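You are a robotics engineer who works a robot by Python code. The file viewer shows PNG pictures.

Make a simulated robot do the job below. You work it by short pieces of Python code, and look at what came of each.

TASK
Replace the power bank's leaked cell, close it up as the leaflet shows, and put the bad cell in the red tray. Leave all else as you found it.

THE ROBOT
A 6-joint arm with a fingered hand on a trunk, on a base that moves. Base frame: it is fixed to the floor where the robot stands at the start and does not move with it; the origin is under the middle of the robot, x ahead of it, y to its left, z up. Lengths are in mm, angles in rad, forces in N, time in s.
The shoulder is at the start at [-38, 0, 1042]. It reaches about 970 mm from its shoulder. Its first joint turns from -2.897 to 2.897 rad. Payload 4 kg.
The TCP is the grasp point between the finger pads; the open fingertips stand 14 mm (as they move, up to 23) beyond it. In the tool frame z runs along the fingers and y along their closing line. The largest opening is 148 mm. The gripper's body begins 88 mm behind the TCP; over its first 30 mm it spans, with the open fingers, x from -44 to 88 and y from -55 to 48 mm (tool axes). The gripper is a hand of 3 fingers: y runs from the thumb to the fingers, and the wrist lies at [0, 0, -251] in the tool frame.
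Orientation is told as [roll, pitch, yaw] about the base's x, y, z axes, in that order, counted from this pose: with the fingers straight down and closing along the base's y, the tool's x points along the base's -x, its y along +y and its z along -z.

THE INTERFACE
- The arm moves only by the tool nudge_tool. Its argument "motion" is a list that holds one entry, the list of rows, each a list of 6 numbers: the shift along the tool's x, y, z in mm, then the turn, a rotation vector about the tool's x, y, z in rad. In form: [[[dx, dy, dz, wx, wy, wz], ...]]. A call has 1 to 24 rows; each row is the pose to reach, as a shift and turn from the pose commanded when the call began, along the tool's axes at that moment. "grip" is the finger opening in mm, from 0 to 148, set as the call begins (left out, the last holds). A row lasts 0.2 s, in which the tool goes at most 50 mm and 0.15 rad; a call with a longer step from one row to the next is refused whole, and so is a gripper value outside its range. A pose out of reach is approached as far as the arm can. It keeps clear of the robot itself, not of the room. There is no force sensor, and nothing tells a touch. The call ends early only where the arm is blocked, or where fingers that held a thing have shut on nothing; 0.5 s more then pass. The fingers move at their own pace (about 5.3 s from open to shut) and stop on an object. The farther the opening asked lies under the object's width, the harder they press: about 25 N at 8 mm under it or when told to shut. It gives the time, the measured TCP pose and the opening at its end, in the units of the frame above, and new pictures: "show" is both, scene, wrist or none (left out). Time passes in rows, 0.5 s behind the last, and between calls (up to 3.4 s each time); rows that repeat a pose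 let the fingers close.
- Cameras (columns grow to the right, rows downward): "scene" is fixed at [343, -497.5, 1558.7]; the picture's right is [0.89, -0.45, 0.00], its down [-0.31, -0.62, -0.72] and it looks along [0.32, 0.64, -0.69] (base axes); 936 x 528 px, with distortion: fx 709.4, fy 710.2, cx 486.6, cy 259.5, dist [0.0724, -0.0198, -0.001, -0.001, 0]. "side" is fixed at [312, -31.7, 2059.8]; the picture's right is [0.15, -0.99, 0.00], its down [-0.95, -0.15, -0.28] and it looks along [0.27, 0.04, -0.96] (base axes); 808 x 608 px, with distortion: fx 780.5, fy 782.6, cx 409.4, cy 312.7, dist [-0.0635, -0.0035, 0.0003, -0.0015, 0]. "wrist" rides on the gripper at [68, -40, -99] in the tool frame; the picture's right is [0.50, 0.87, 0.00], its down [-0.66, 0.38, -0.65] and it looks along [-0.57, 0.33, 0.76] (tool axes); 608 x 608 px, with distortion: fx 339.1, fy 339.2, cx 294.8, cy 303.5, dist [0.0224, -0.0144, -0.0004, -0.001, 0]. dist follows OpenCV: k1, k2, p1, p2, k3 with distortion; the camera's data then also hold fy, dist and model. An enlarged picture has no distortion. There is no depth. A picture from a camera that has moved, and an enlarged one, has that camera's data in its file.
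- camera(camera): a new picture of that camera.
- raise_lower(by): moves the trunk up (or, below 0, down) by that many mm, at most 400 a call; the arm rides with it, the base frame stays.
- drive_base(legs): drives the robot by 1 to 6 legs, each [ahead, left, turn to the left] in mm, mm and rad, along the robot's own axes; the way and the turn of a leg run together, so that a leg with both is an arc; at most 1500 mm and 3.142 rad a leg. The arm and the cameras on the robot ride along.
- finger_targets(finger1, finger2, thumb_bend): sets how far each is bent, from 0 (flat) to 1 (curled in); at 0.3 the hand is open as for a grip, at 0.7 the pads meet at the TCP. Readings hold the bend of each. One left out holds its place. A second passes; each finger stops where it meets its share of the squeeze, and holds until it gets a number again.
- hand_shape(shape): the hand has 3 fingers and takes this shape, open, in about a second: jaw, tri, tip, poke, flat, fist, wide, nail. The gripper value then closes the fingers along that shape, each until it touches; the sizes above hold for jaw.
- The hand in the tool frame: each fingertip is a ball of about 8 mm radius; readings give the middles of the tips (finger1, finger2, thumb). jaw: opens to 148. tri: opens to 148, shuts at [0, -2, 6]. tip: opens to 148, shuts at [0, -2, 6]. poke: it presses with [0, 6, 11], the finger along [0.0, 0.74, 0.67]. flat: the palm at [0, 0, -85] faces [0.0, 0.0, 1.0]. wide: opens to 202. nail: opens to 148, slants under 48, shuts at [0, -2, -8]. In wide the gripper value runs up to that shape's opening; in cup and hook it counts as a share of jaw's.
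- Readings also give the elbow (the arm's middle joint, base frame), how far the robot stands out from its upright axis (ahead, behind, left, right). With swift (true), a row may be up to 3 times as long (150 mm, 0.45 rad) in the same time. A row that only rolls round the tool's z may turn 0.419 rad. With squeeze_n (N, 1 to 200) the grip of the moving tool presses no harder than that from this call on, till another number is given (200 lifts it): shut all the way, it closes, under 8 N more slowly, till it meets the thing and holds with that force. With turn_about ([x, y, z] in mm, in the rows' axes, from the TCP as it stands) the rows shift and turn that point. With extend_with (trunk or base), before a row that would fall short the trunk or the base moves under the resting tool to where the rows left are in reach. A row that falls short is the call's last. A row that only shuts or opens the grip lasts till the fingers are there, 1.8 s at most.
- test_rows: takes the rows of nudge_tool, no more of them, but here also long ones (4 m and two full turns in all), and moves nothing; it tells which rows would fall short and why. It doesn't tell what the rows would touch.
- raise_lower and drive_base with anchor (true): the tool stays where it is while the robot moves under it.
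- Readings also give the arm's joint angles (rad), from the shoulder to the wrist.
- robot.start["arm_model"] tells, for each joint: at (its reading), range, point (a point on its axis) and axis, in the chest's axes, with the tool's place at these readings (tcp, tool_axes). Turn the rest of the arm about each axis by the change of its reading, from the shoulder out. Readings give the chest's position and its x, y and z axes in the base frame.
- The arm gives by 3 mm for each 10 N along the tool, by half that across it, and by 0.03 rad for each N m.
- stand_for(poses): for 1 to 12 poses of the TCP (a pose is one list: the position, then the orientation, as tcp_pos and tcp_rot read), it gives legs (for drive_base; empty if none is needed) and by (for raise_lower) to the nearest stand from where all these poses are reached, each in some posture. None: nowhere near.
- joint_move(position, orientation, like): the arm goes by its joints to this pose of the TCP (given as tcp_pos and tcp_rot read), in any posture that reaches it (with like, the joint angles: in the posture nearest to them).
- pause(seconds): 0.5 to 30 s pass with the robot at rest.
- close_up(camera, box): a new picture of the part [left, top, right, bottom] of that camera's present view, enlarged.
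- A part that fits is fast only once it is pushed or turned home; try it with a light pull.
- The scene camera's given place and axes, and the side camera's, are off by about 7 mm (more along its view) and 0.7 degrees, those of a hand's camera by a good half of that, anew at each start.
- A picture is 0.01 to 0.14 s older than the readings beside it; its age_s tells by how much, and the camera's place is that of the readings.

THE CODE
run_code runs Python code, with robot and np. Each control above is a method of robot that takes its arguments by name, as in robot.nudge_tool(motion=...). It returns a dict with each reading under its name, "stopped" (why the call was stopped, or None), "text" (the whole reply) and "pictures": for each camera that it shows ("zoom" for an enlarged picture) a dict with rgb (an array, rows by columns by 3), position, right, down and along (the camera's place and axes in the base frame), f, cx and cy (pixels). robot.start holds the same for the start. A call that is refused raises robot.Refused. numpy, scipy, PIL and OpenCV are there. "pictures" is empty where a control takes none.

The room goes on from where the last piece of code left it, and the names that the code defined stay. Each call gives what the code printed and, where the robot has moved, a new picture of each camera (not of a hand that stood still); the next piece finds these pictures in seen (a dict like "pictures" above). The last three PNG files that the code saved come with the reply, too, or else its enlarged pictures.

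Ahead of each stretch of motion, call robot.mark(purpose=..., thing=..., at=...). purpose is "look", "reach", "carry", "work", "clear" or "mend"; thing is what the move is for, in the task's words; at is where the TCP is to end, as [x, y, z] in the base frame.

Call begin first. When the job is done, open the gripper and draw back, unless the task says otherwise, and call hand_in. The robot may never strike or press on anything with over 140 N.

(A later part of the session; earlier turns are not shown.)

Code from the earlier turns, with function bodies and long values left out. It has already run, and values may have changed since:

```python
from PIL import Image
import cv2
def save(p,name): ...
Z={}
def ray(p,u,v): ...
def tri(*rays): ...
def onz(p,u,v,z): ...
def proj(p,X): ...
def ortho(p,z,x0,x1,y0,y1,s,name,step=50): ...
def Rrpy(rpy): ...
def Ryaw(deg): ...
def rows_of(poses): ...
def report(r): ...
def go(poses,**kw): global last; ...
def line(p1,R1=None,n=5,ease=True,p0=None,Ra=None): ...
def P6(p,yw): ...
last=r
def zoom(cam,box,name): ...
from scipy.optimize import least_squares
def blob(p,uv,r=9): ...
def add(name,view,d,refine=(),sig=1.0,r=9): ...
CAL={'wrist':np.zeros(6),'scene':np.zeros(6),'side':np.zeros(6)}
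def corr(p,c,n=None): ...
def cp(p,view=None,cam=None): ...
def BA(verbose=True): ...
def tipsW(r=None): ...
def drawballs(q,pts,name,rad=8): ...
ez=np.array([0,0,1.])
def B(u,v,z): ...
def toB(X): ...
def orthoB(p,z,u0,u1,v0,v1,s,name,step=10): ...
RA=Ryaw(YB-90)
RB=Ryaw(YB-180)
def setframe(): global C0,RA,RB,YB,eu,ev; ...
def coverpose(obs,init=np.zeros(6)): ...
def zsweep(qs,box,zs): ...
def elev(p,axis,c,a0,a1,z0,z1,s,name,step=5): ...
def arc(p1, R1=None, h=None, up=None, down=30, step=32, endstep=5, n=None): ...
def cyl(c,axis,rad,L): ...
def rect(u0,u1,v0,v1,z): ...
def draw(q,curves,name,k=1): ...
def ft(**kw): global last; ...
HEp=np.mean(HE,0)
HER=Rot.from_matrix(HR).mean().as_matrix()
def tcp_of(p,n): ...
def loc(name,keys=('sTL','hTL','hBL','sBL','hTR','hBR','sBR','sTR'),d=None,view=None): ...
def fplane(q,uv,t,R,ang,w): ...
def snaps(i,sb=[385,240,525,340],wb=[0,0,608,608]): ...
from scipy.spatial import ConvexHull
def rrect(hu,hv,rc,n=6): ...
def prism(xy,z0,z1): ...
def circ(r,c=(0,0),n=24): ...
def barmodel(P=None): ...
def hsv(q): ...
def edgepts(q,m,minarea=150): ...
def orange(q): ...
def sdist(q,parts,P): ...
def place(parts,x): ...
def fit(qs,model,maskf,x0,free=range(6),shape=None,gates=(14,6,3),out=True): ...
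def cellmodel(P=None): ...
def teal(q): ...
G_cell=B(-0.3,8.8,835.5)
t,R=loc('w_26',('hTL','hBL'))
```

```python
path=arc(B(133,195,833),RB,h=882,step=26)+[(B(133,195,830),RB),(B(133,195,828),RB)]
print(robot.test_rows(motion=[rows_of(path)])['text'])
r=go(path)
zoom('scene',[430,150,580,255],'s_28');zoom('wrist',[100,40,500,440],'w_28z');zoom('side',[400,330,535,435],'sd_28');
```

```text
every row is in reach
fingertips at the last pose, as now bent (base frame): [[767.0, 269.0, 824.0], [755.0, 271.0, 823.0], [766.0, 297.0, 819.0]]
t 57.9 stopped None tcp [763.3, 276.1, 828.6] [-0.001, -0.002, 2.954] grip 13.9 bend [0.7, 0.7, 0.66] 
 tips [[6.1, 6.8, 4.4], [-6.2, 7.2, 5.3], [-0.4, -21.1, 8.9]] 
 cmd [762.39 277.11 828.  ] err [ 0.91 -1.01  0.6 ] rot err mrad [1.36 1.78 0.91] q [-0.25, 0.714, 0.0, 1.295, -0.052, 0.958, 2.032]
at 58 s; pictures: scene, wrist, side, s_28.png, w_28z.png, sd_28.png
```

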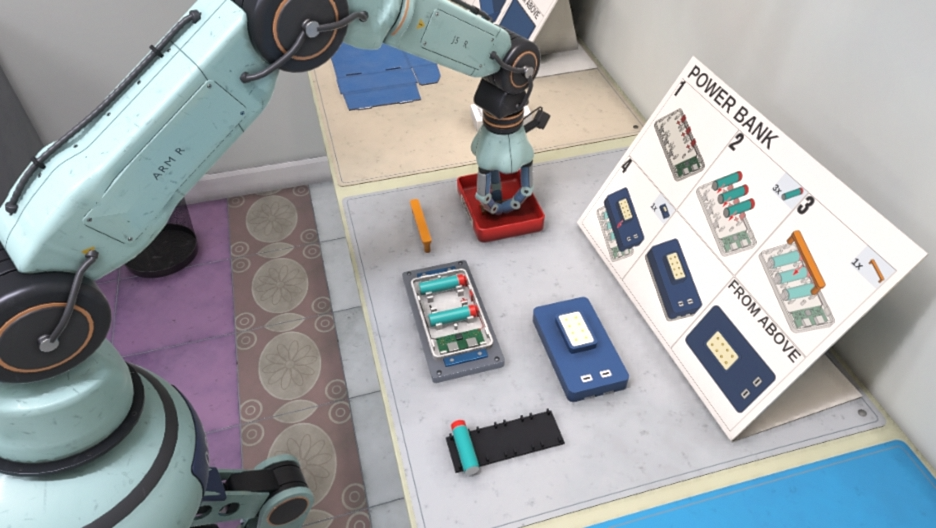

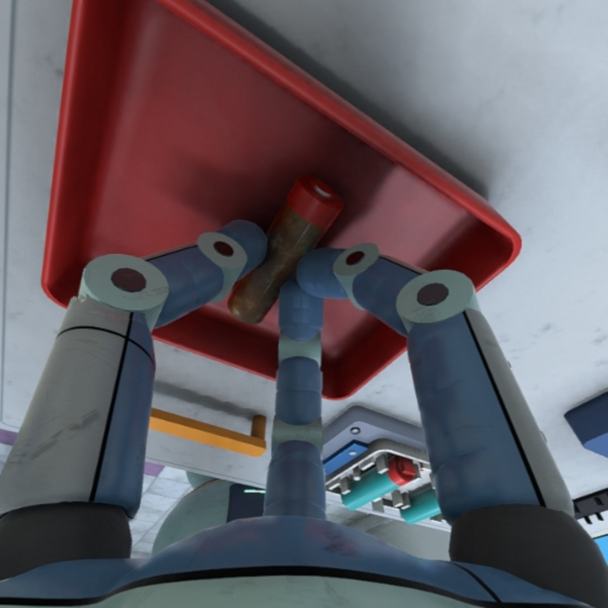

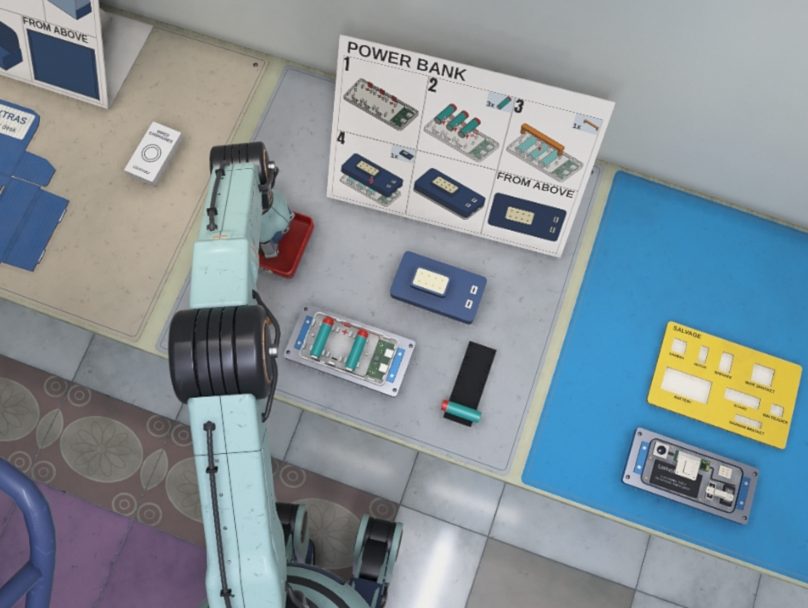

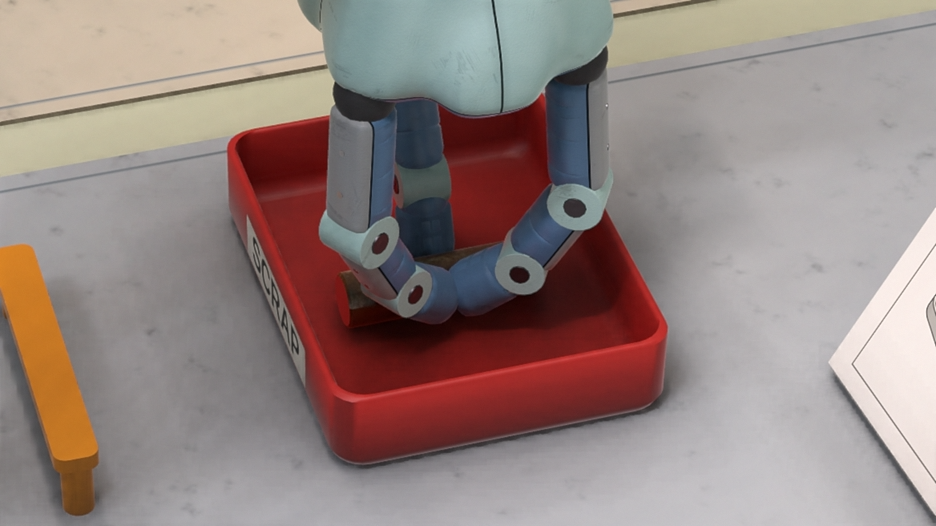

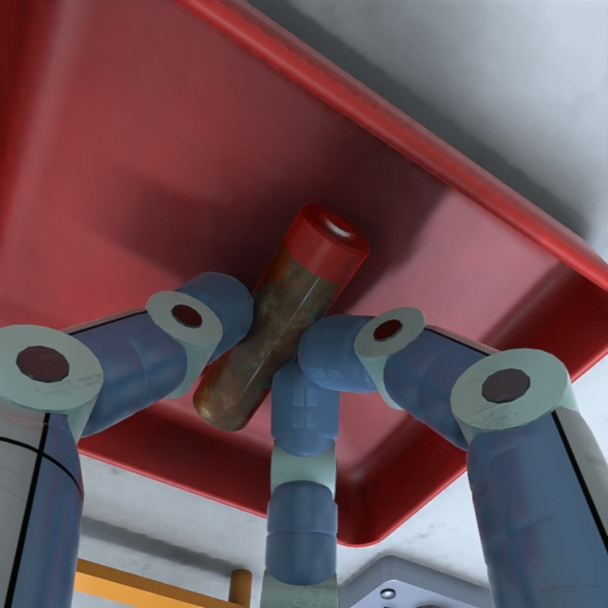

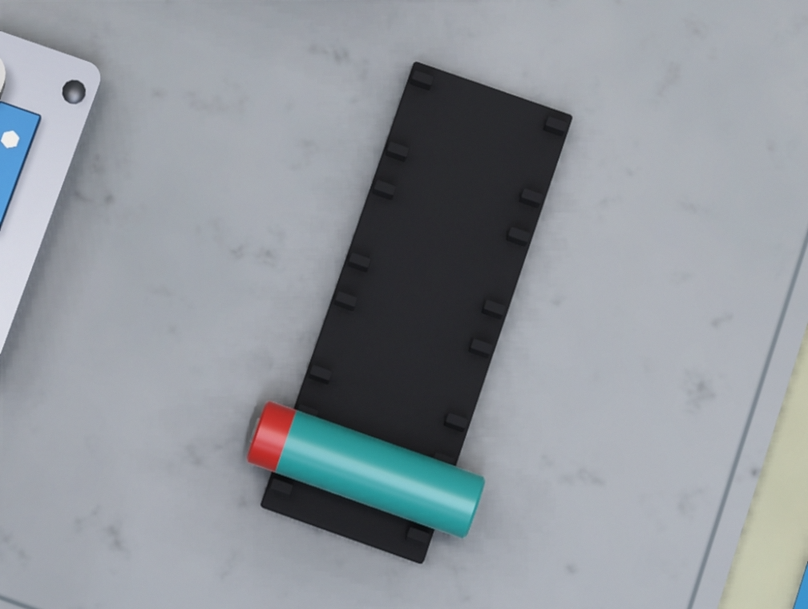

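```python
robot.mark(purpose='clear',thing="leaked cell",at=B(133,195,875).tolist())
r=ft(finger1=0.66,finger2=0.66,thumb_bend=0.60)
zoom('scene',[420,400,540,485],'sc_sp');zoom('side',[283,300,418,401],'sd_in2');zoom('scene',[405,262,495,335],'in4')
def red(q):
    h=hsv(q);return ((h[...,0]<=6)|(h[...,0]>=170))&(h[...,1]>95)&(h[...,2]>25)
def cellmask(q): return cv2.morphologyEx((teal(q)|red(q)).astype(np.uint8),cv2.MORPH_CLOSE,np.ones((7,7)))>0
xs=fit([cp(Z['sd_28']),cp(Z['sc_sp']),cp(Z['w2_1'],'w1'),cp(Z['w2_2'],'w2')],cellmodel,cellmask,[-34,-206,814,0,0,90],free=[0,1,2,5],shape=[9,64],gates=(12,5,2.5),out=False)
for v in (-13.3,47): fit([cp(Z['sd_in2']),cp(Z['in4'])],lambda P:cellmodel(xs[6:]),cellmask,[0,v,825.7,0,0,0],free=[0,1,2,5],gates=(5,2.5),out=False)
orthoB(cp(Z['sd_28']),xs[2],-70,10,-255,-155,9,'o1.png',5)
orthoB(cp(Z['sd_in2']),830,-45,45,-45,80,8,'o2.png',5)
orthoB(cp(Z['in4']),830,-45,45,-45,80,8,'o3.png',5);
```

```text
t 59.1 stopped None tcp [762.3, 276.8, 827.9] [-0.001, -0.002, 2.954] grip 24.2 bend [0.66, 0.66, 0.6] 
 tips [[12.9, 7.3, 5.7], [-12.6, 7.8, 6.3], [0.0, -28.9, 8.3]] 
 cmd [762.39 277.11 828.  ] err [-0.09 -0.31 -0.1 ] rot err mrad [1.36 1.78 0.91] q [-0.25, 0.714, 0.0, 1.297, -0.052, 0.955, 2.032]
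fit [ -34.86 -205.29  814.7     0.      0.     90.36    9.38   64.08] n [256, 232, 206, 204] rms 1.01
fit [  1.25 -12.39 823.27   0.     0.     0.05] n [121, 194] rms 0.69
fit [  0.4   46.78 825.08   0.     0.     0.08] n [119, 169] rms 0.57
at 59 s; pictures: scene, wrist, side, o1.png, o2.png, o3.png
```

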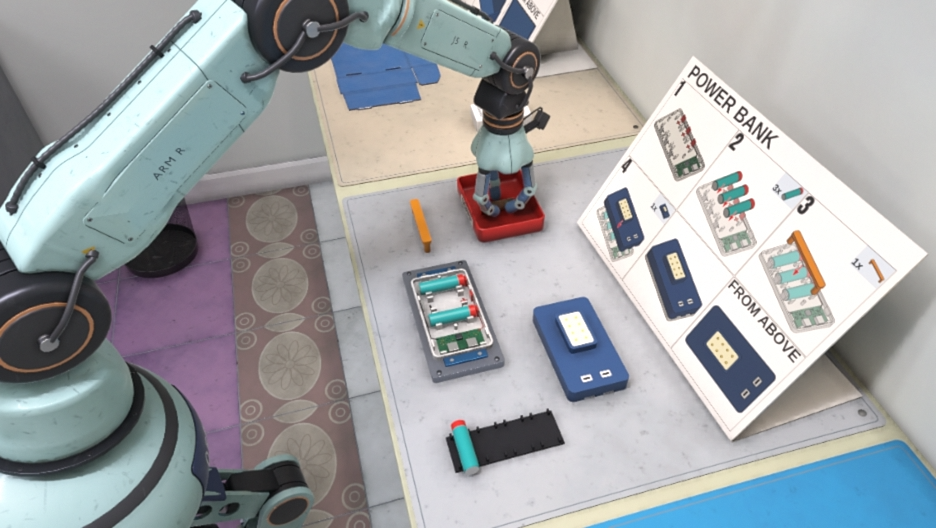

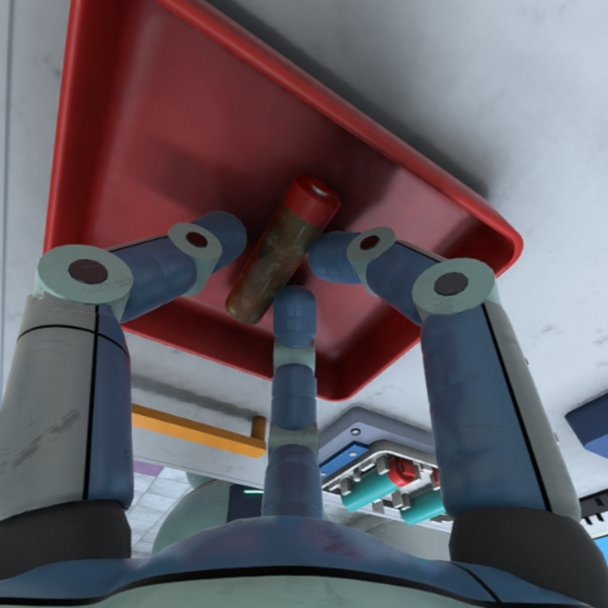

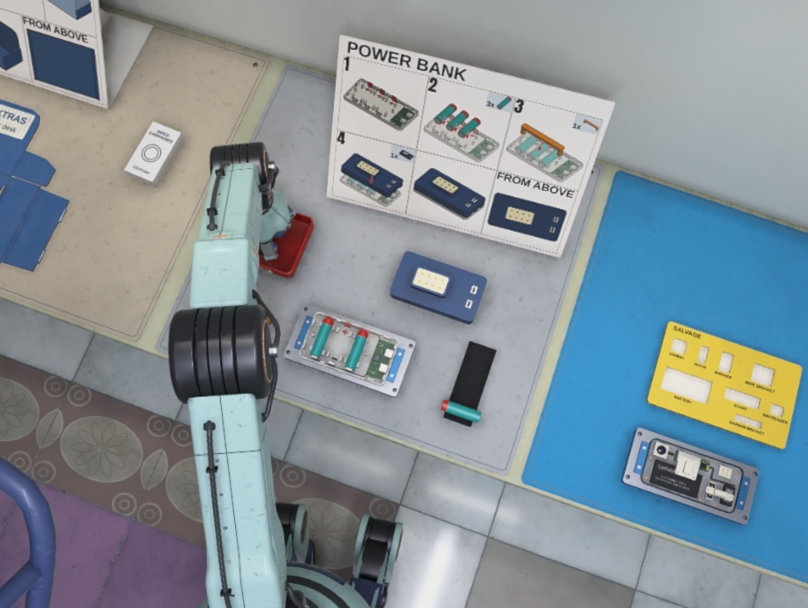

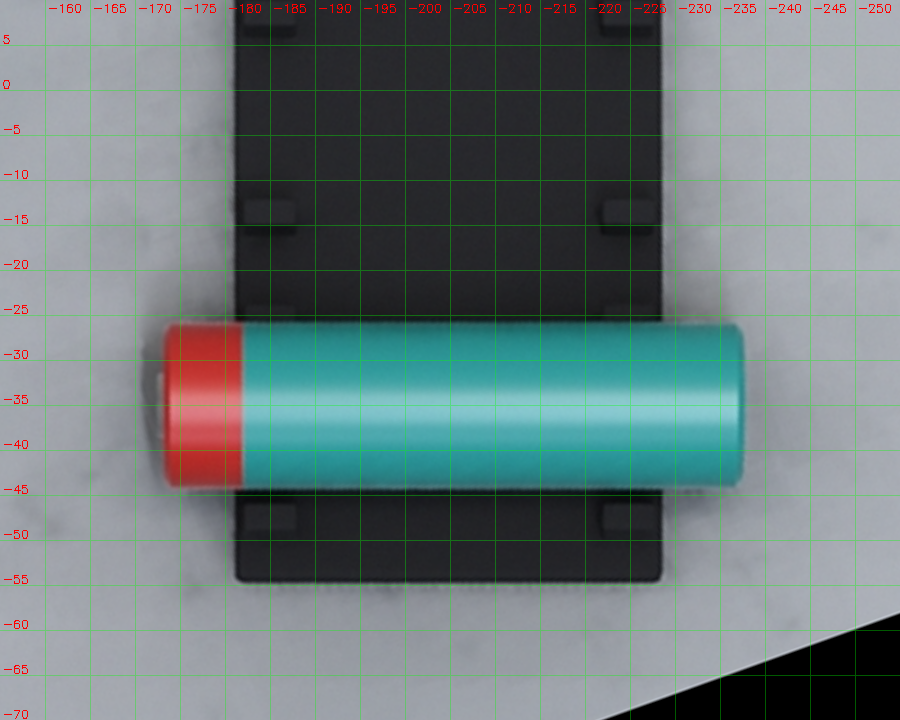

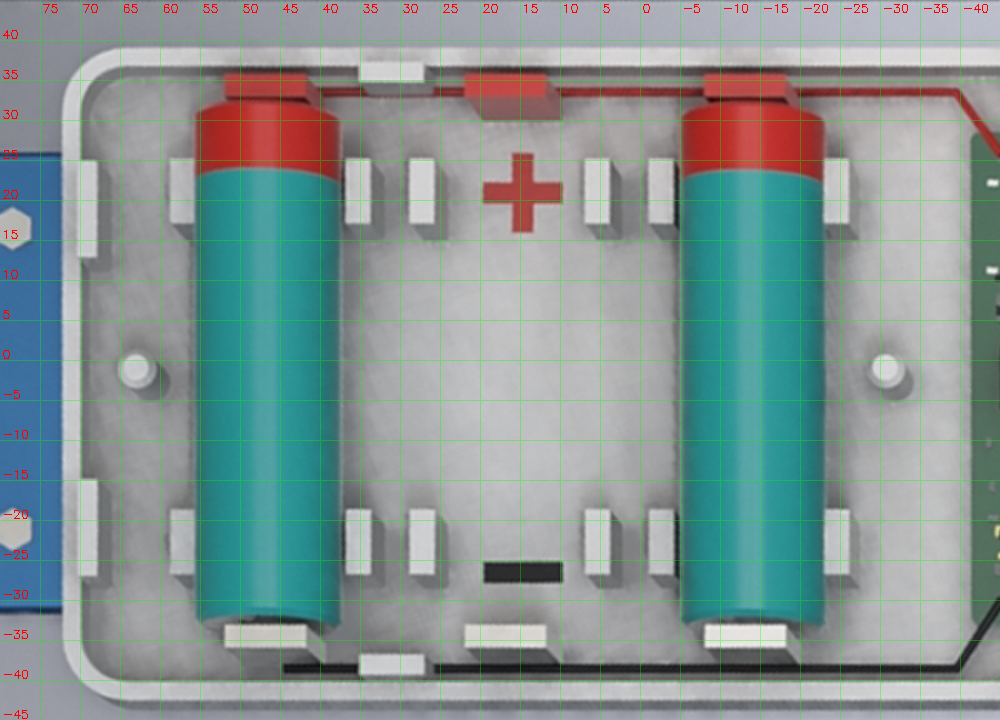

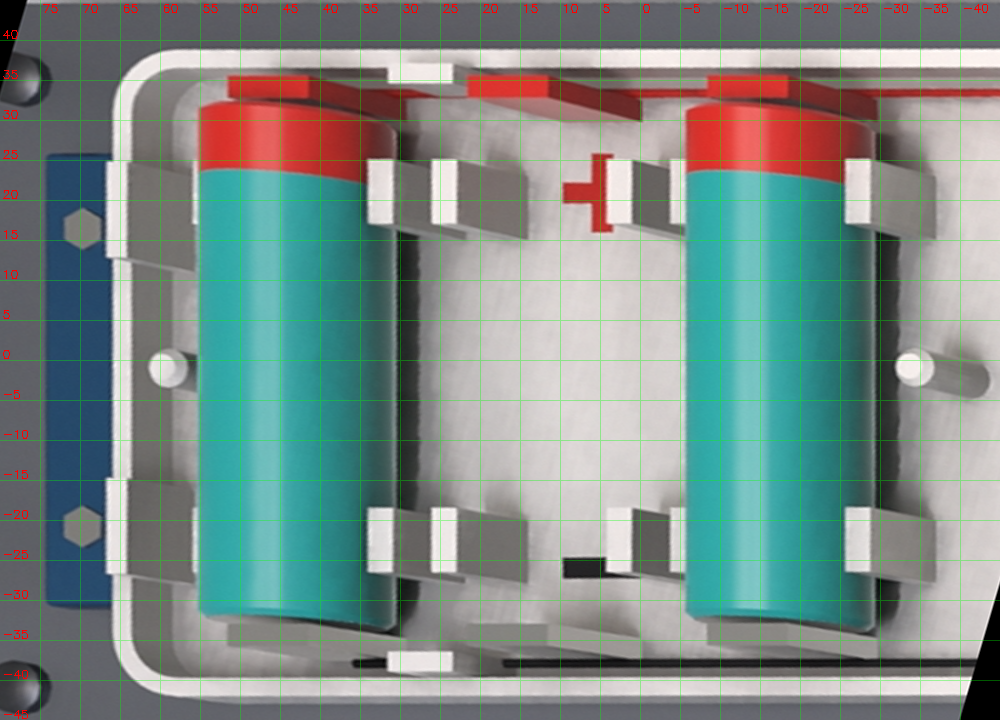

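```python
CELLP=np.array([9.15,64.1])
G_sp=B(-34.9+9,-204.9,824.7)
robot.mark(purpose='reach',thing="spare cell",at=G_sp.tolist())
r=go(arc(G_sp+20*ez,RA,h=890,step=36),squeeze_n=22)
zoom('wrist',[0,0,608,608],'w_29');zoom('wrist',[170,110,430,370],'w_29z');zoom('scene',[400,370,560,490],'s_29');
```

```text
t 63.7 stopped None tcp [531.3, -86.9, 843.6] [0.0, 0.002, -1.76] grip 22.2 bend [0.66, 0.66, 0.6] 
 tips [[12.9, 7.3, 5.7], [-12.6, 7.8, 6.3], [0.1, -26.8, 6.3]] 
 cmd [531.37 -85.93 844.7 ] err [-0.07 -0.97 -1.1 ] rot err mrad [ 1.96 -0.38 -0.7 ] q [0.543, 0.309, 0.0, 2.079, 0.168, 0.604, -0.487]
at 64 s; pictures: scene, wrist, side, w_29.png, w_29z.png, s_29.png
```

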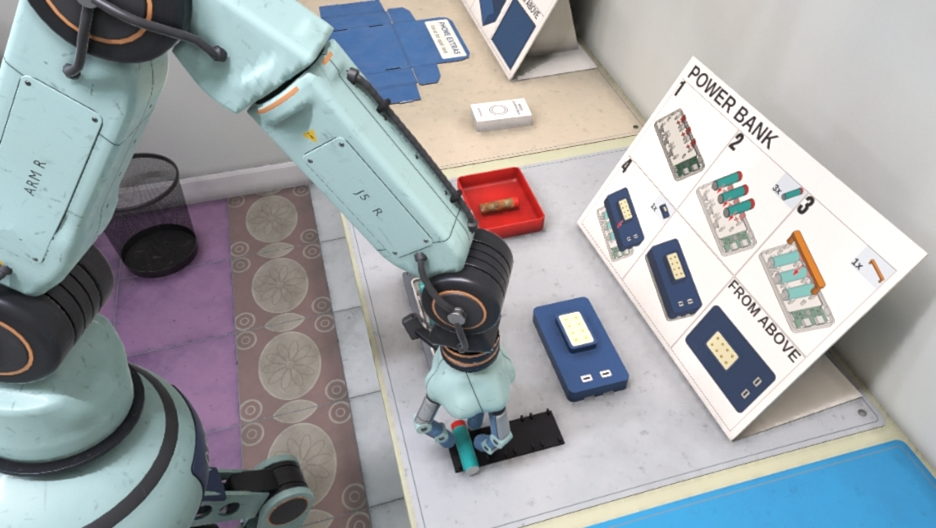

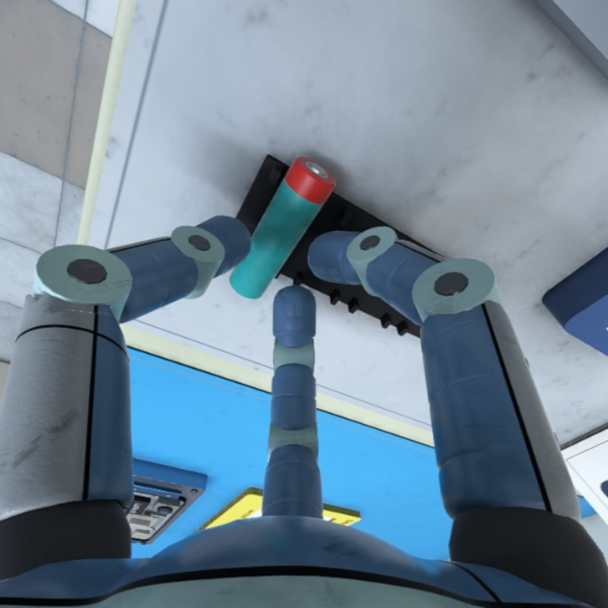

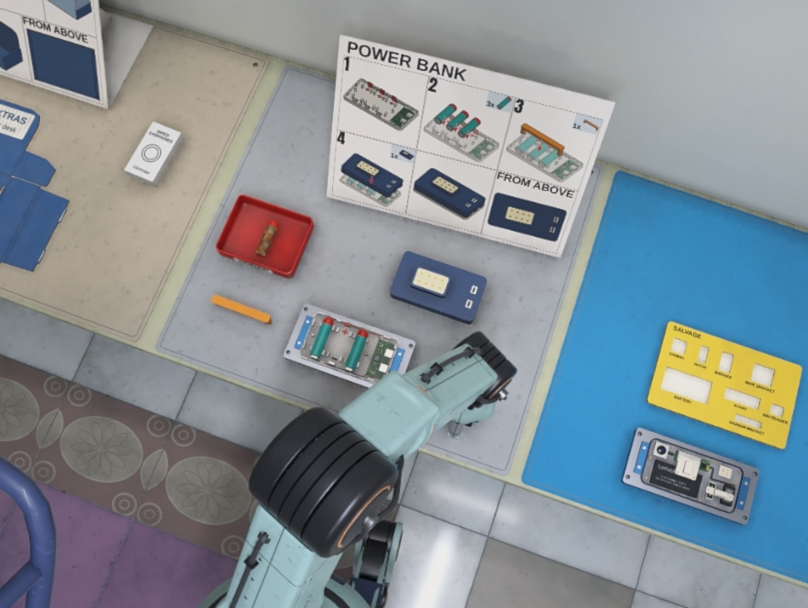

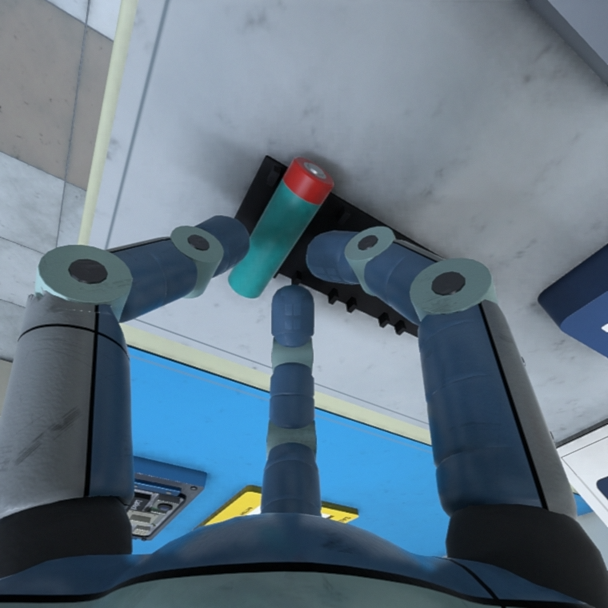

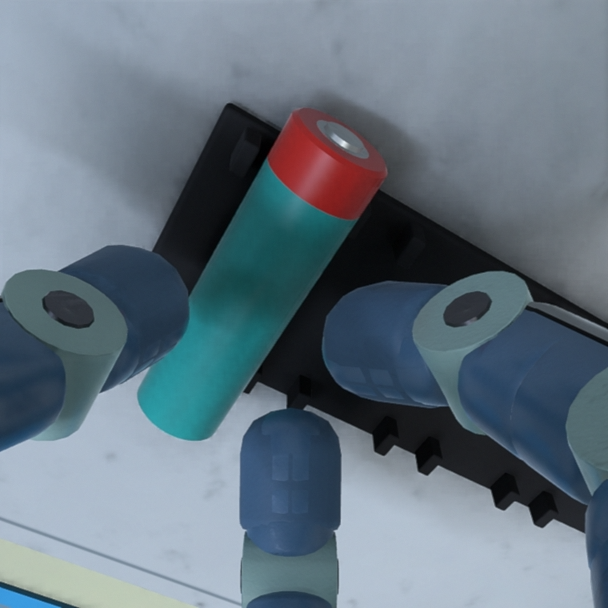

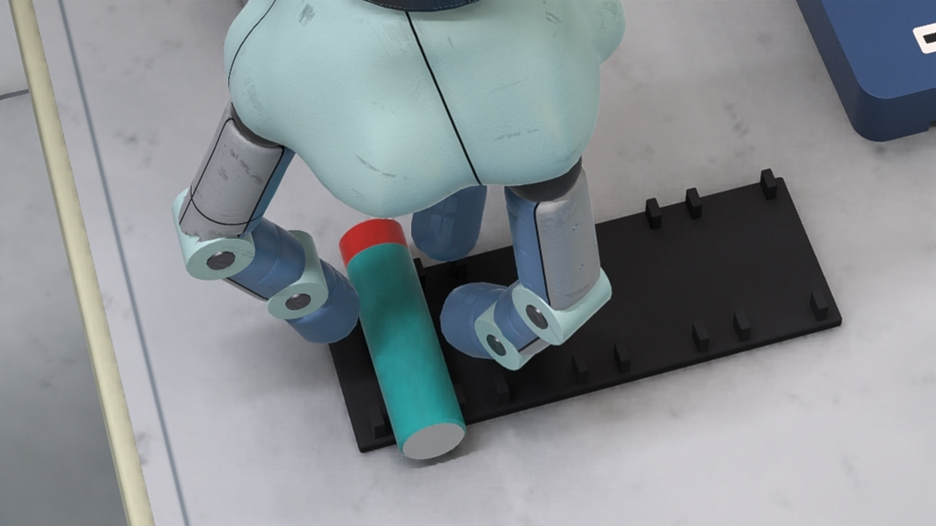

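```python
def atpose(p,t=None,R=None):
    t=p['cmd']['p'] if t is None else t;R=p['cmd']['R'] if R is None else R
    q=dict(p);q['position']=t+R@HEp;q['right'],q['down'],q['along']=(R@HER).T;return corr(q,CAL['wrist'])
cm=lambda P:cellmodel(CELLP)
x=fit([atpose(Z['w_29z'])],cm,cellmask,[-34.9,-205.3,814.7,0,0,90],free=[0,1,2,5],out=False)
x=fit([atpose(Z['w_29z'])],cm,cellmask,[-34.9,-205.3,814.7,0,0,90],free=[0,1,5])
```

```text
fit [ -33.91 -206.08  813.8     0.      0.     89.73] n [218] rms 1.28
fit [ -34.19 -205.46  814.7     0.      0.     89.62] n [211] rms 1.45
at 64 s; pictures: f0.png
```

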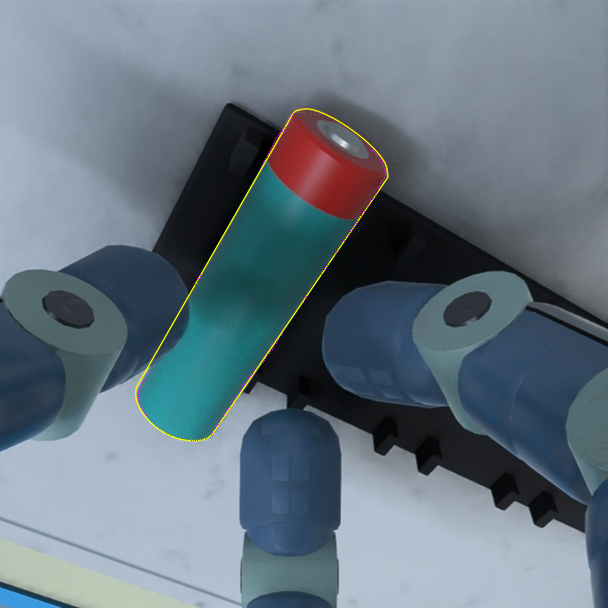

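```python
G_sp=B(-34.1+8.8,-205.3,824.3)
r=go(line(G_sp,RA,n=4))
r=ft(finger1=0.69,finger2=0.69,thumb_bend=0.75)
zoom('wrist',[170,110,430,370],'w_30z');zoom('scene',[400,370,560,490],'s_30')
x=fit([atpose(Z['w_30z'])],cm,cellmask,[-34.1,-205.7,814.2,0,0,90])
```

```text
t 65.7 stopped None tcp [532.0, -87.5, 824.7] [0.002, 0.001, -1.76] grip 22.2 bend [0.66, 0.66, 0.6] 
 tips [[12.9, 7.3, 5.7], [-12.6, 7.8, 6.3], [0.1, -26.8, 6.3]] 
 cmd [531.89 -86.43 824.3 ] err [ 0.11 -1.07  0.4 ] rot err mrad [ 0.61 -2.15 -0.7 ] q [0.541, 0.351, 0.0, 2.084, 0.18, 0.557, -0.499]
t 66.9 stopped None tcp [530.7, -86.6, 825.0] [-0.002, 0.001, -1.76] grip 14.0 bend [0.69, 0.68, 0.67] 
 tips [[7.4, 5.8, 6.8], [-8.3, 6.5, 7.7], [-0.9, -22.3, 9.9]] 
 cmd [531.89 -86.43 824.3 ] err [-1.19 -0.17  0.7 ] rot err mrad [ 1.36  1.78 -0.7 ] q [0.541, 0.351, 0.0, 2.084, 0.176, 0.559, -0.497]
fit [ -33.03 -205.31  812.19   -2.84   -4.72   90.52] n [209] rms 1.16
at 67 s; pictures: scene, wrist, side, w_30z.png, s_30.png, f0.png
```

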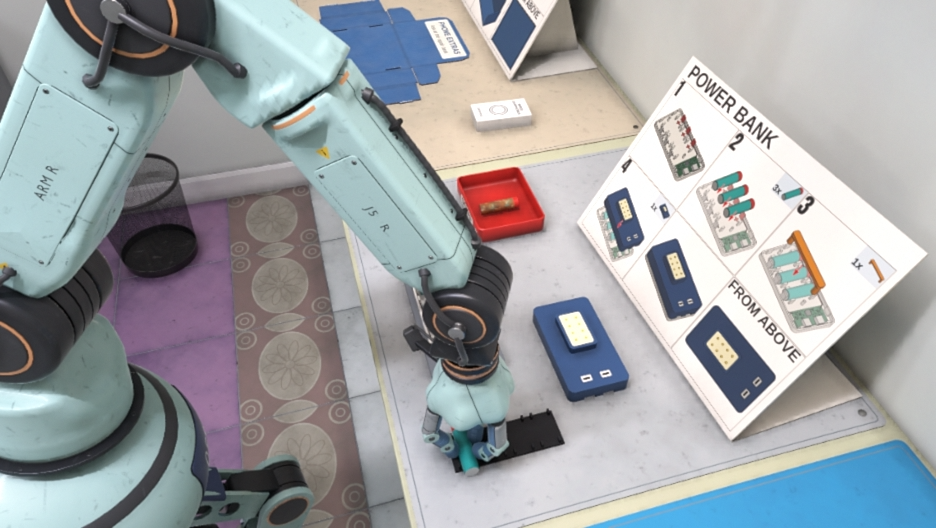

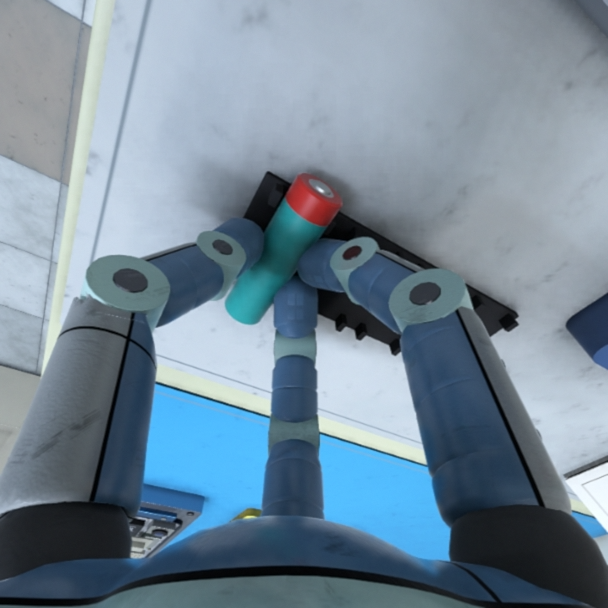

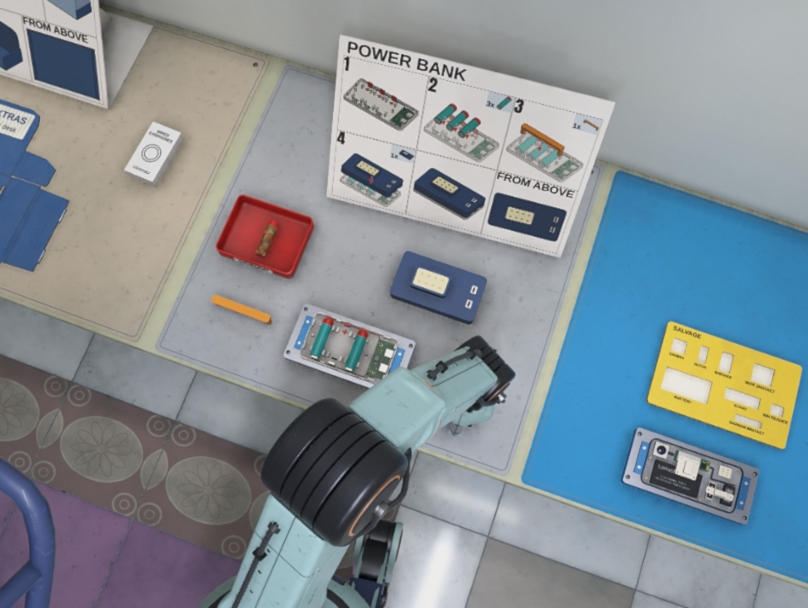

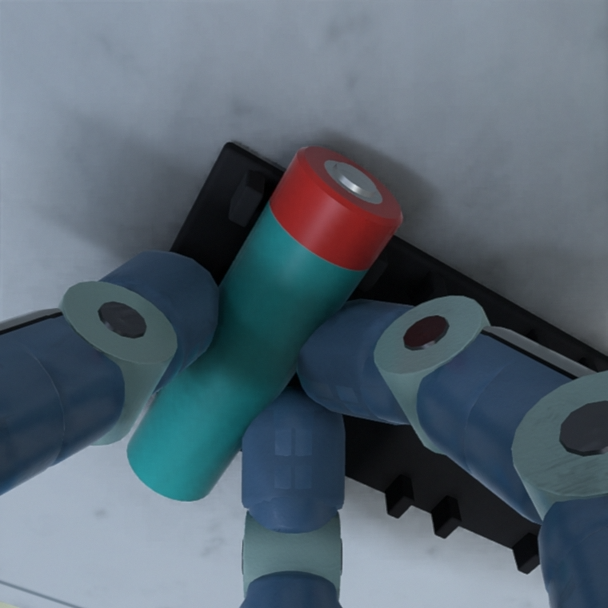

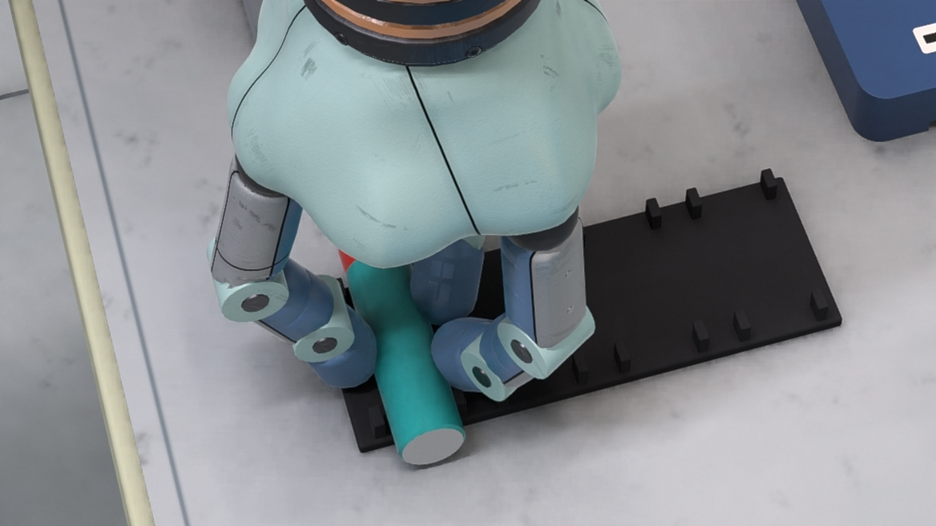

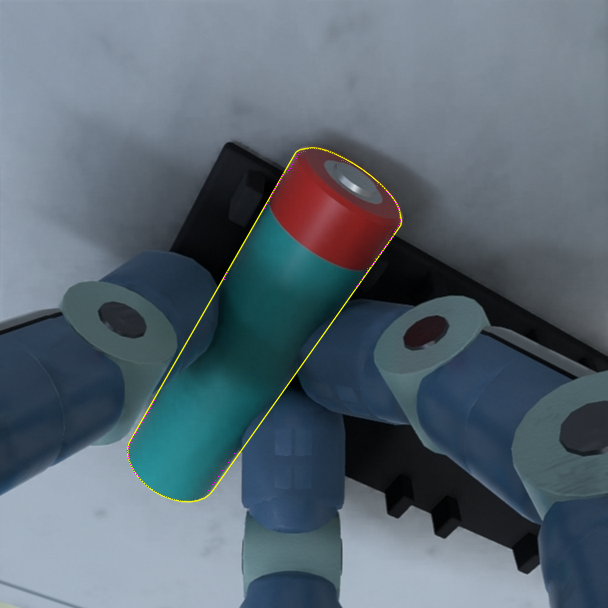

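```python
robot.mark(purpose='carry',thing="spare cell",at=B(1,8.6,837).tolist())
r=go(arc(B(1,8.6,854),RB,h=885,step=26))
snaps(31);zoom('wrist',[170,110,430,370],'w_31z');
```

```text
t 71.5 stopped None tcp [597.4, 119.5, 853.2] [-0.003, 0.001, 2.955] grip 13.6 bend [0.69, 0.68, 0.67] 
 tips [[7.1, 4.5, 7.6], [-9.5, 5.4, 7.2], [-0.9, -22.3, 9.9]] 
 cmd [597.8  118.75 854.  ] err [-0.4   0.75 -0.8 ] rot err mrad [ 2.76 -1.54  1.91] q [0.021, 0.278, 0.0, 2.049, 0.01, 0.632, 1.724]
at 71 s; pictures: scene, wrist, side, s_31.png, w_31.png, w_31z.png
```

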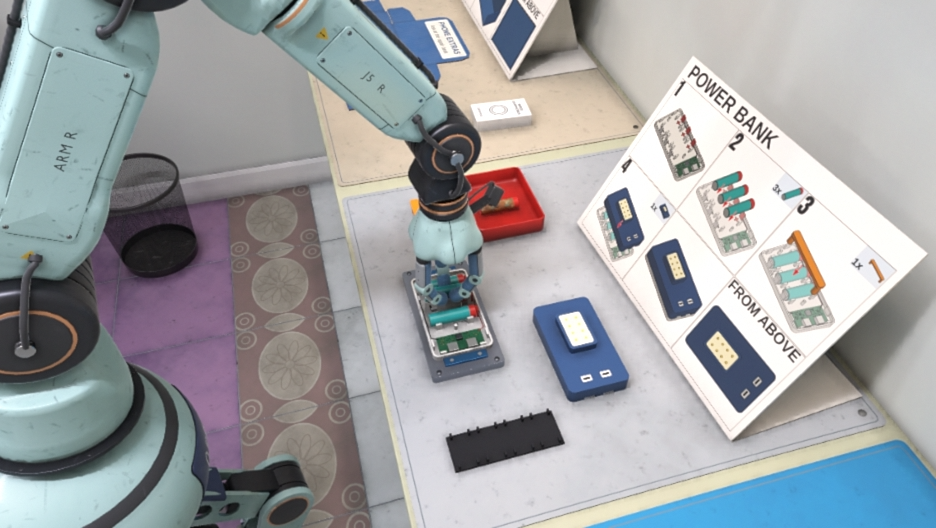

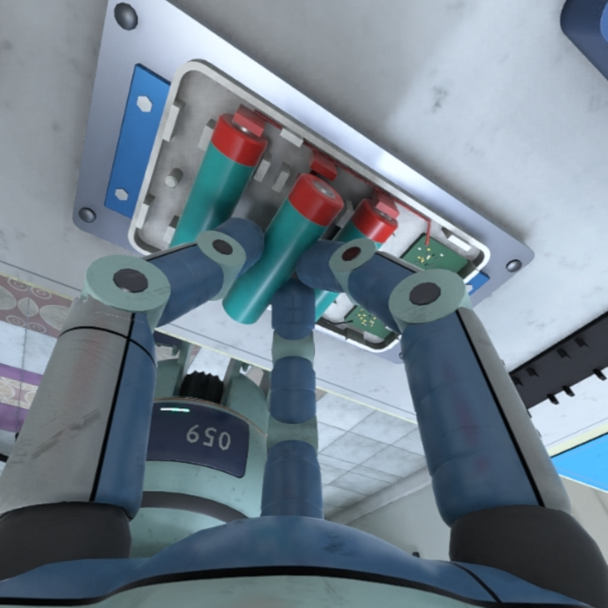

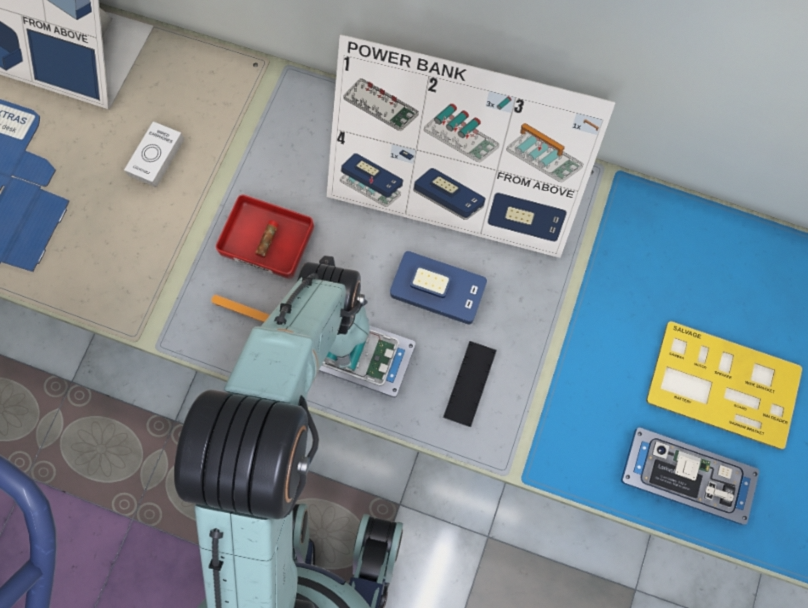

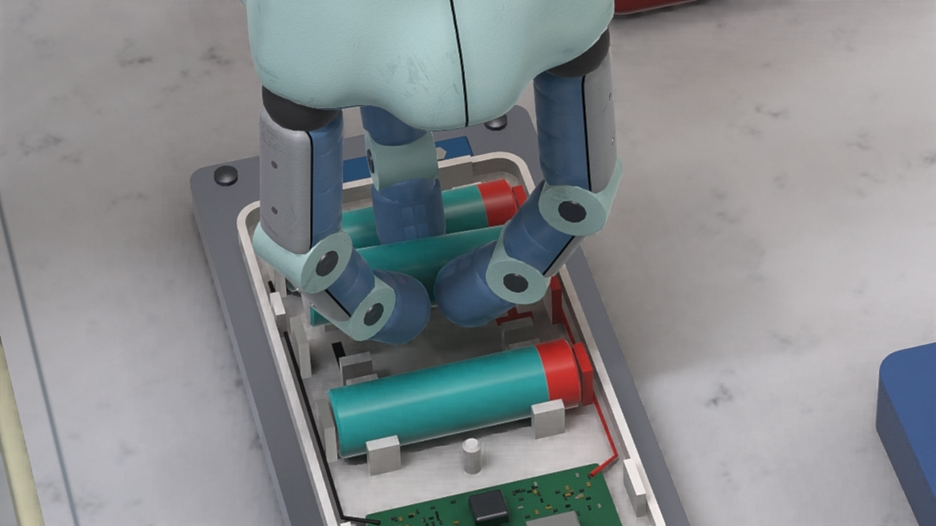

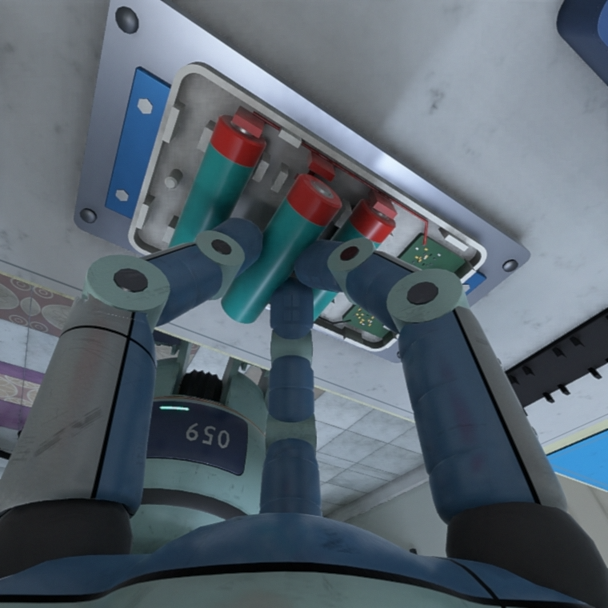

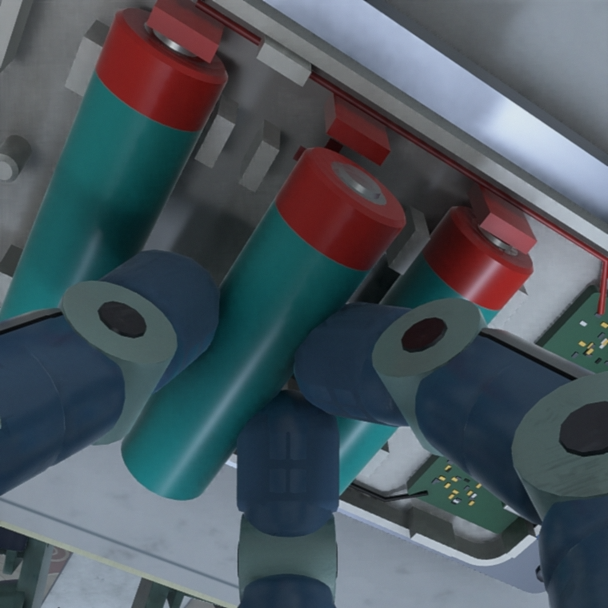

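```python
from scipy.ndimage import map_coordinates,gaussian_filter
t,R=loc('w_31',d={'sTL':(127,20),'hTL':blob(Z['w_31'],(145,106),12),'hBL':blob(Z['w_31'],(122,195),10),'sBL':(88,215),'sTR':(510,266)})
def edgesearch(q,P,N,w):
    im=gaussian_filter(q['rgb'].astype(float),(0.7,0.7,0));s=np.arange(-w,w+0.01,0.25)
    X=P[:,None]+s[None,:,None]*N[:,None];v=np.stack([map_coordinates(im[...,c],[X[...,1],X[...,0]],order=3,mode='nearest') for c in range(3)],-1)
    g=np.linalg.norm(np.gradient(v,axis=1),axis=2)*4;i=g.argmax(1);ok=(i>1)&(i<len(s)-2)&(g.max(1)>4)
    return X[np.arange(len(P)),i],ok
def hullsamples(q,X,step=3):
    uv=proj(q,X);V=uv[ConvexHull(uv).vertices];V=np.vstack([V,V[:1]]);S=np.r_[0,np.cumsum(np.linalg.norm(np.diff(V,axis=0),axis=1))]
    f=lambda s:np.c_[np.interp(s%S[-1],S,V[:,0]),np.interp(s%S[-1],S,V[:,1])];s=np.arange(0,S[-1],step);P=f(s);T=f(s+2)-f(s-2);T/=np.linalg.norm(T,axis=1)[:,None]
    N=np.c_[T[:,1],-T[:,0]];N*=np.sign(((P-P.mean(0))*N).sum(1))[:,None];return P,N
def fit2(qs,model,maskf,x0,free=range(6),shape=None,ws=(8,4,2.5),out=True,k=1):
    x=np.r_[np.array(x0,float),[] if shape is None else shape];free=list(free)+list(range(6,len(x)))
    M=lambda x: place(model(x[6:] if shape is not None else None),x)
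    ms=[maskf(q) for q in qs];fg=[]
    for q in qs:
        h=hsv(q);fg.append(cv2.dilate(cv2.morphologyEx(((h[...,0]>98)&(h[...,0]<116)&(h[...,1]>75)).astype(np.uint8),cv2.MORPH_OPEN,np.ones((4,4))),np.ones((7,7)))>0)
    def at(m,P): P=np.round(P).astype(int);ok=(P[:,0]>=0)&(P[:,1]>=0)&(P[:,0]<m.shape[1])&(P[:,1]<m.shape[0]);return ok&m[np.clip(P[:,1],0,m.shape[0]-1),np.clip(P[:,0],0,m.shape[1]-1)]
    for w in ws:
        Pg=[]
        for q,m,fm in zip(qs,ms,fg):
            L=[]
            for X in M(x):
                P,N=hullsamples(q,X);E,ok=edgesearch(q,P,N,w);ok&=at(m,E-3*N)&~at(m,E+3*N)&~at(fm,E+2*N)&(sdist(q,M(x),P)>-0.5);L.append(E[ok])
            Pg.append(np.vstack(L))
        xs=x.copy()
        def f(y):
            z=x.copy();z[free]=y;parts=M(z);return np.r_[np.concatenate([sdist(q,parts,P) for q,P in zip(qs,Pg)]),0.1*(y-xs[free])]
        s=least_squares(f,x[free],loss='cauchy',f_scale=w/6);x[free]=s.x
    sd=np.sqrt(np.diag(np.linalg.pinv(s.jac.T@s.jac)))*0.5
    print('fit',x,'n',[len(P) for P in Pg],'med',np.median(np.abs(s.fun)).round(2),'sd',sd)
    if out:
        for i,(q,P) in enumerate(zip(qs,Pg)):
            im=q['rgb'].copy()
            for X in M(x):
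                uv=proj(q,X);cv2.polylines(im,[np.round(uv[ConvexHull(uv).vertices]*16).astype(np.int32)],True,(255,255,0),1,cv2.LINE_AA,4)
            P=np.round(P).astype(int);im[np.clip(P[:,1],0,im.shape[0]-1),np.clip(P[:,0],0,im.shape[1]-1)]=(255,0,255);Image.fromarray(im).save('f%d.png'%i)
    return x
xs=fit2([cp(Z['sd_28']),cp(Z['sc_sp'])],cellmodel,cellmask,[-34.9,-205.3,814.7,0,0,90],free=[0,1,2,5],shape=[9,64],ws=(4,2.5),out=False)
x=fit2([atpose(Z['w_29z'])],cellmodel,cellmask,[-34.1,-205.5,814.3,0,0,90],free=[0,1,5],shape=[9,64],ws=(5,2.5),out=False)
CELLP=xs[6:]
print('seated');
for v in (-13.6,46.6): fit2([cp(Z['sd_in2']),cp(Z['in4']),cp(Z['w_31z'],'w_31')],cm,cellmask,[-0.4,v,825.7,0,0,0],free=[0,1,2,5],ws=(4,2.5),out=False)
print('held')
x=fit2([cp(Z['w_31z'],'w_31')],cm,cellmask,[0,17,843.5,0,0,-1],free=[0,1,2,4,5],ws=(12,6,3,2.5),out=False)
xc=fit2([cp(Z['w_31z'],'w_31'),cp(Z['s_31'])],cm,cellmask,x,free=[0,1,2,4,5],ws=(8,4,2.5))
```

```text
vis tcp B [  0.52   9.57 854.07] cmd B [  1.    8.6 854. ] read B [  0.46   9.26 853.2 ] rot [ 3.04 -1.02  2.33] res [-0.08 -0.44  0.11 -0.08  0.02  0.09  0.13  0.4  -0.34  0.01]
fit [ -34.74 -205.34  815.1     0.      0.     90.09    9.12   64.1 ] n [170, 234] med 0.23 sd [0.01 0.03 0.08 0.03 0.01 0.06]
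fit [ -34.05 -205.51  814.3     0.      0.     90.17    9.22   64.24] n [181] med 0.11 sd [0.01 0.02 0.04 0.01 0.04]
seated
fit [ -0.39 -13.43 825.07   0.     0.     0.05] n [134, 114, 58] med 0.28 sd [0.04 0.01 0.02 0.03]
fit [ -0.34  47.26 825.11   0.     0.     0.13] n [91, 87, 119] med 0.36 sd [0.04 0.02 0.03 0.05]
held
fit [  0.14  17.09 840.23   0.     2.96  -2.45] n [173] med 0.26 sd [0.05 0.04 0.15 0.27 0.07]
fit [  0.16  17.11 840.29   0.     2.88  -2.44] n [177, 4] med 0.3 sd [0.05 0.04 0.13 0.24 0.07]
at 71 s; pictures: f0.png, f1.png
```

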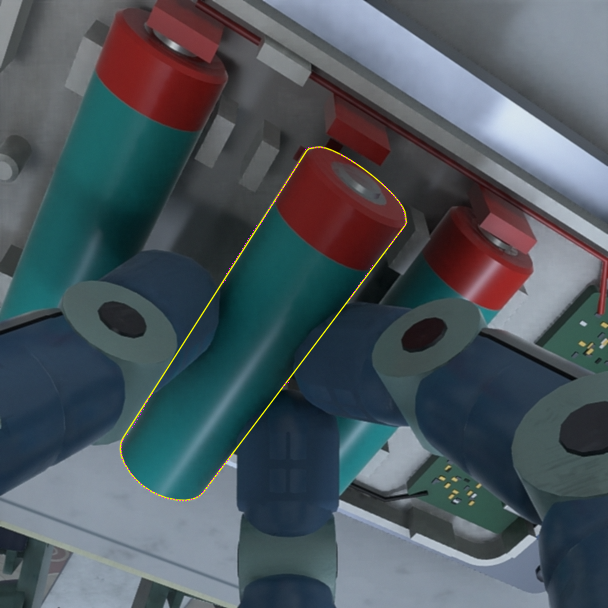

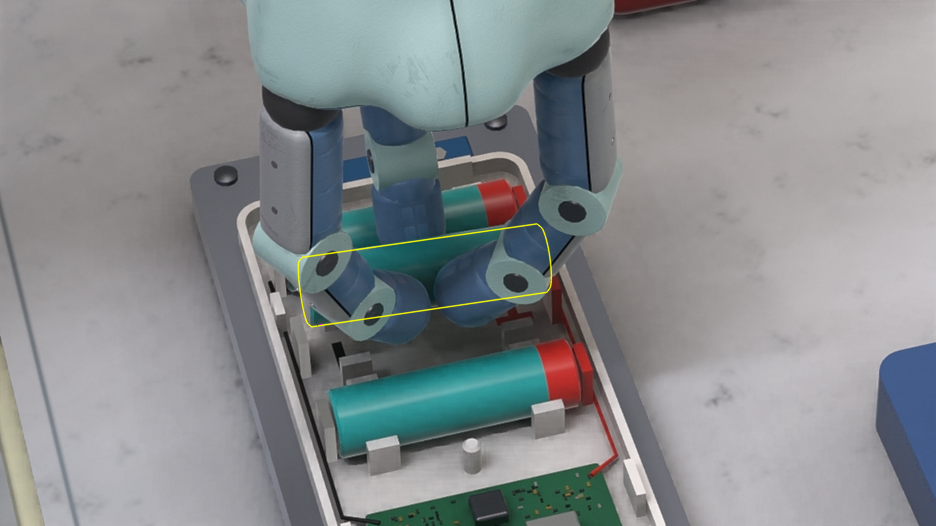

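```python
zoom('scene',[420,262,480,300],'s_31z')
qs_=cp(Z['s_31z']);qw=cp(Z['w_31z'],'w_31')
im=np.clip(255*(qs_['rgb']/255.)**0.7,0,255).astype(np.uint8);im2=im.copy()
uv=proj(qs_,place(cm(None),xc)[0]);cv2.polylines(im2,[np.round(uv[ConvexHull(uv).vertices]*16).astype(np.int32)],True,(255,255,0),1,cv2.LINE_AA,4)
Image.fromarray(im).save('d1.png');Image.fromarray(im2).save('d2.png')
x=fit2([atpose(Z['w_30z'])],cm,cellmask,[-33.5,-206,813,0,0,90],free=[0,1,2,3,5],ws=(12,6,3,2.5),out=False)
x=fit2([atpose(Z['w_29z'])],cm,cellmask,[-34,-205.5,814,0,0,90],free=[0,1,2,3,5],ws=(6,3,2.5),out=False)
```

```text
fit [ -33.   -205.19  811.88    0.14    0.     90.19] n [173] med 0.19 sd [0.03 0.03 0.08 0.2  0.05]
fit [ -34.3  -205.09  815.37    1.41    0.     90.36] n [180] med 0.24 sd [0.03 0.04 0.1  0.23 0.05]
at 71 s; pictures: s_31z.png, d1.png, d2.png
```

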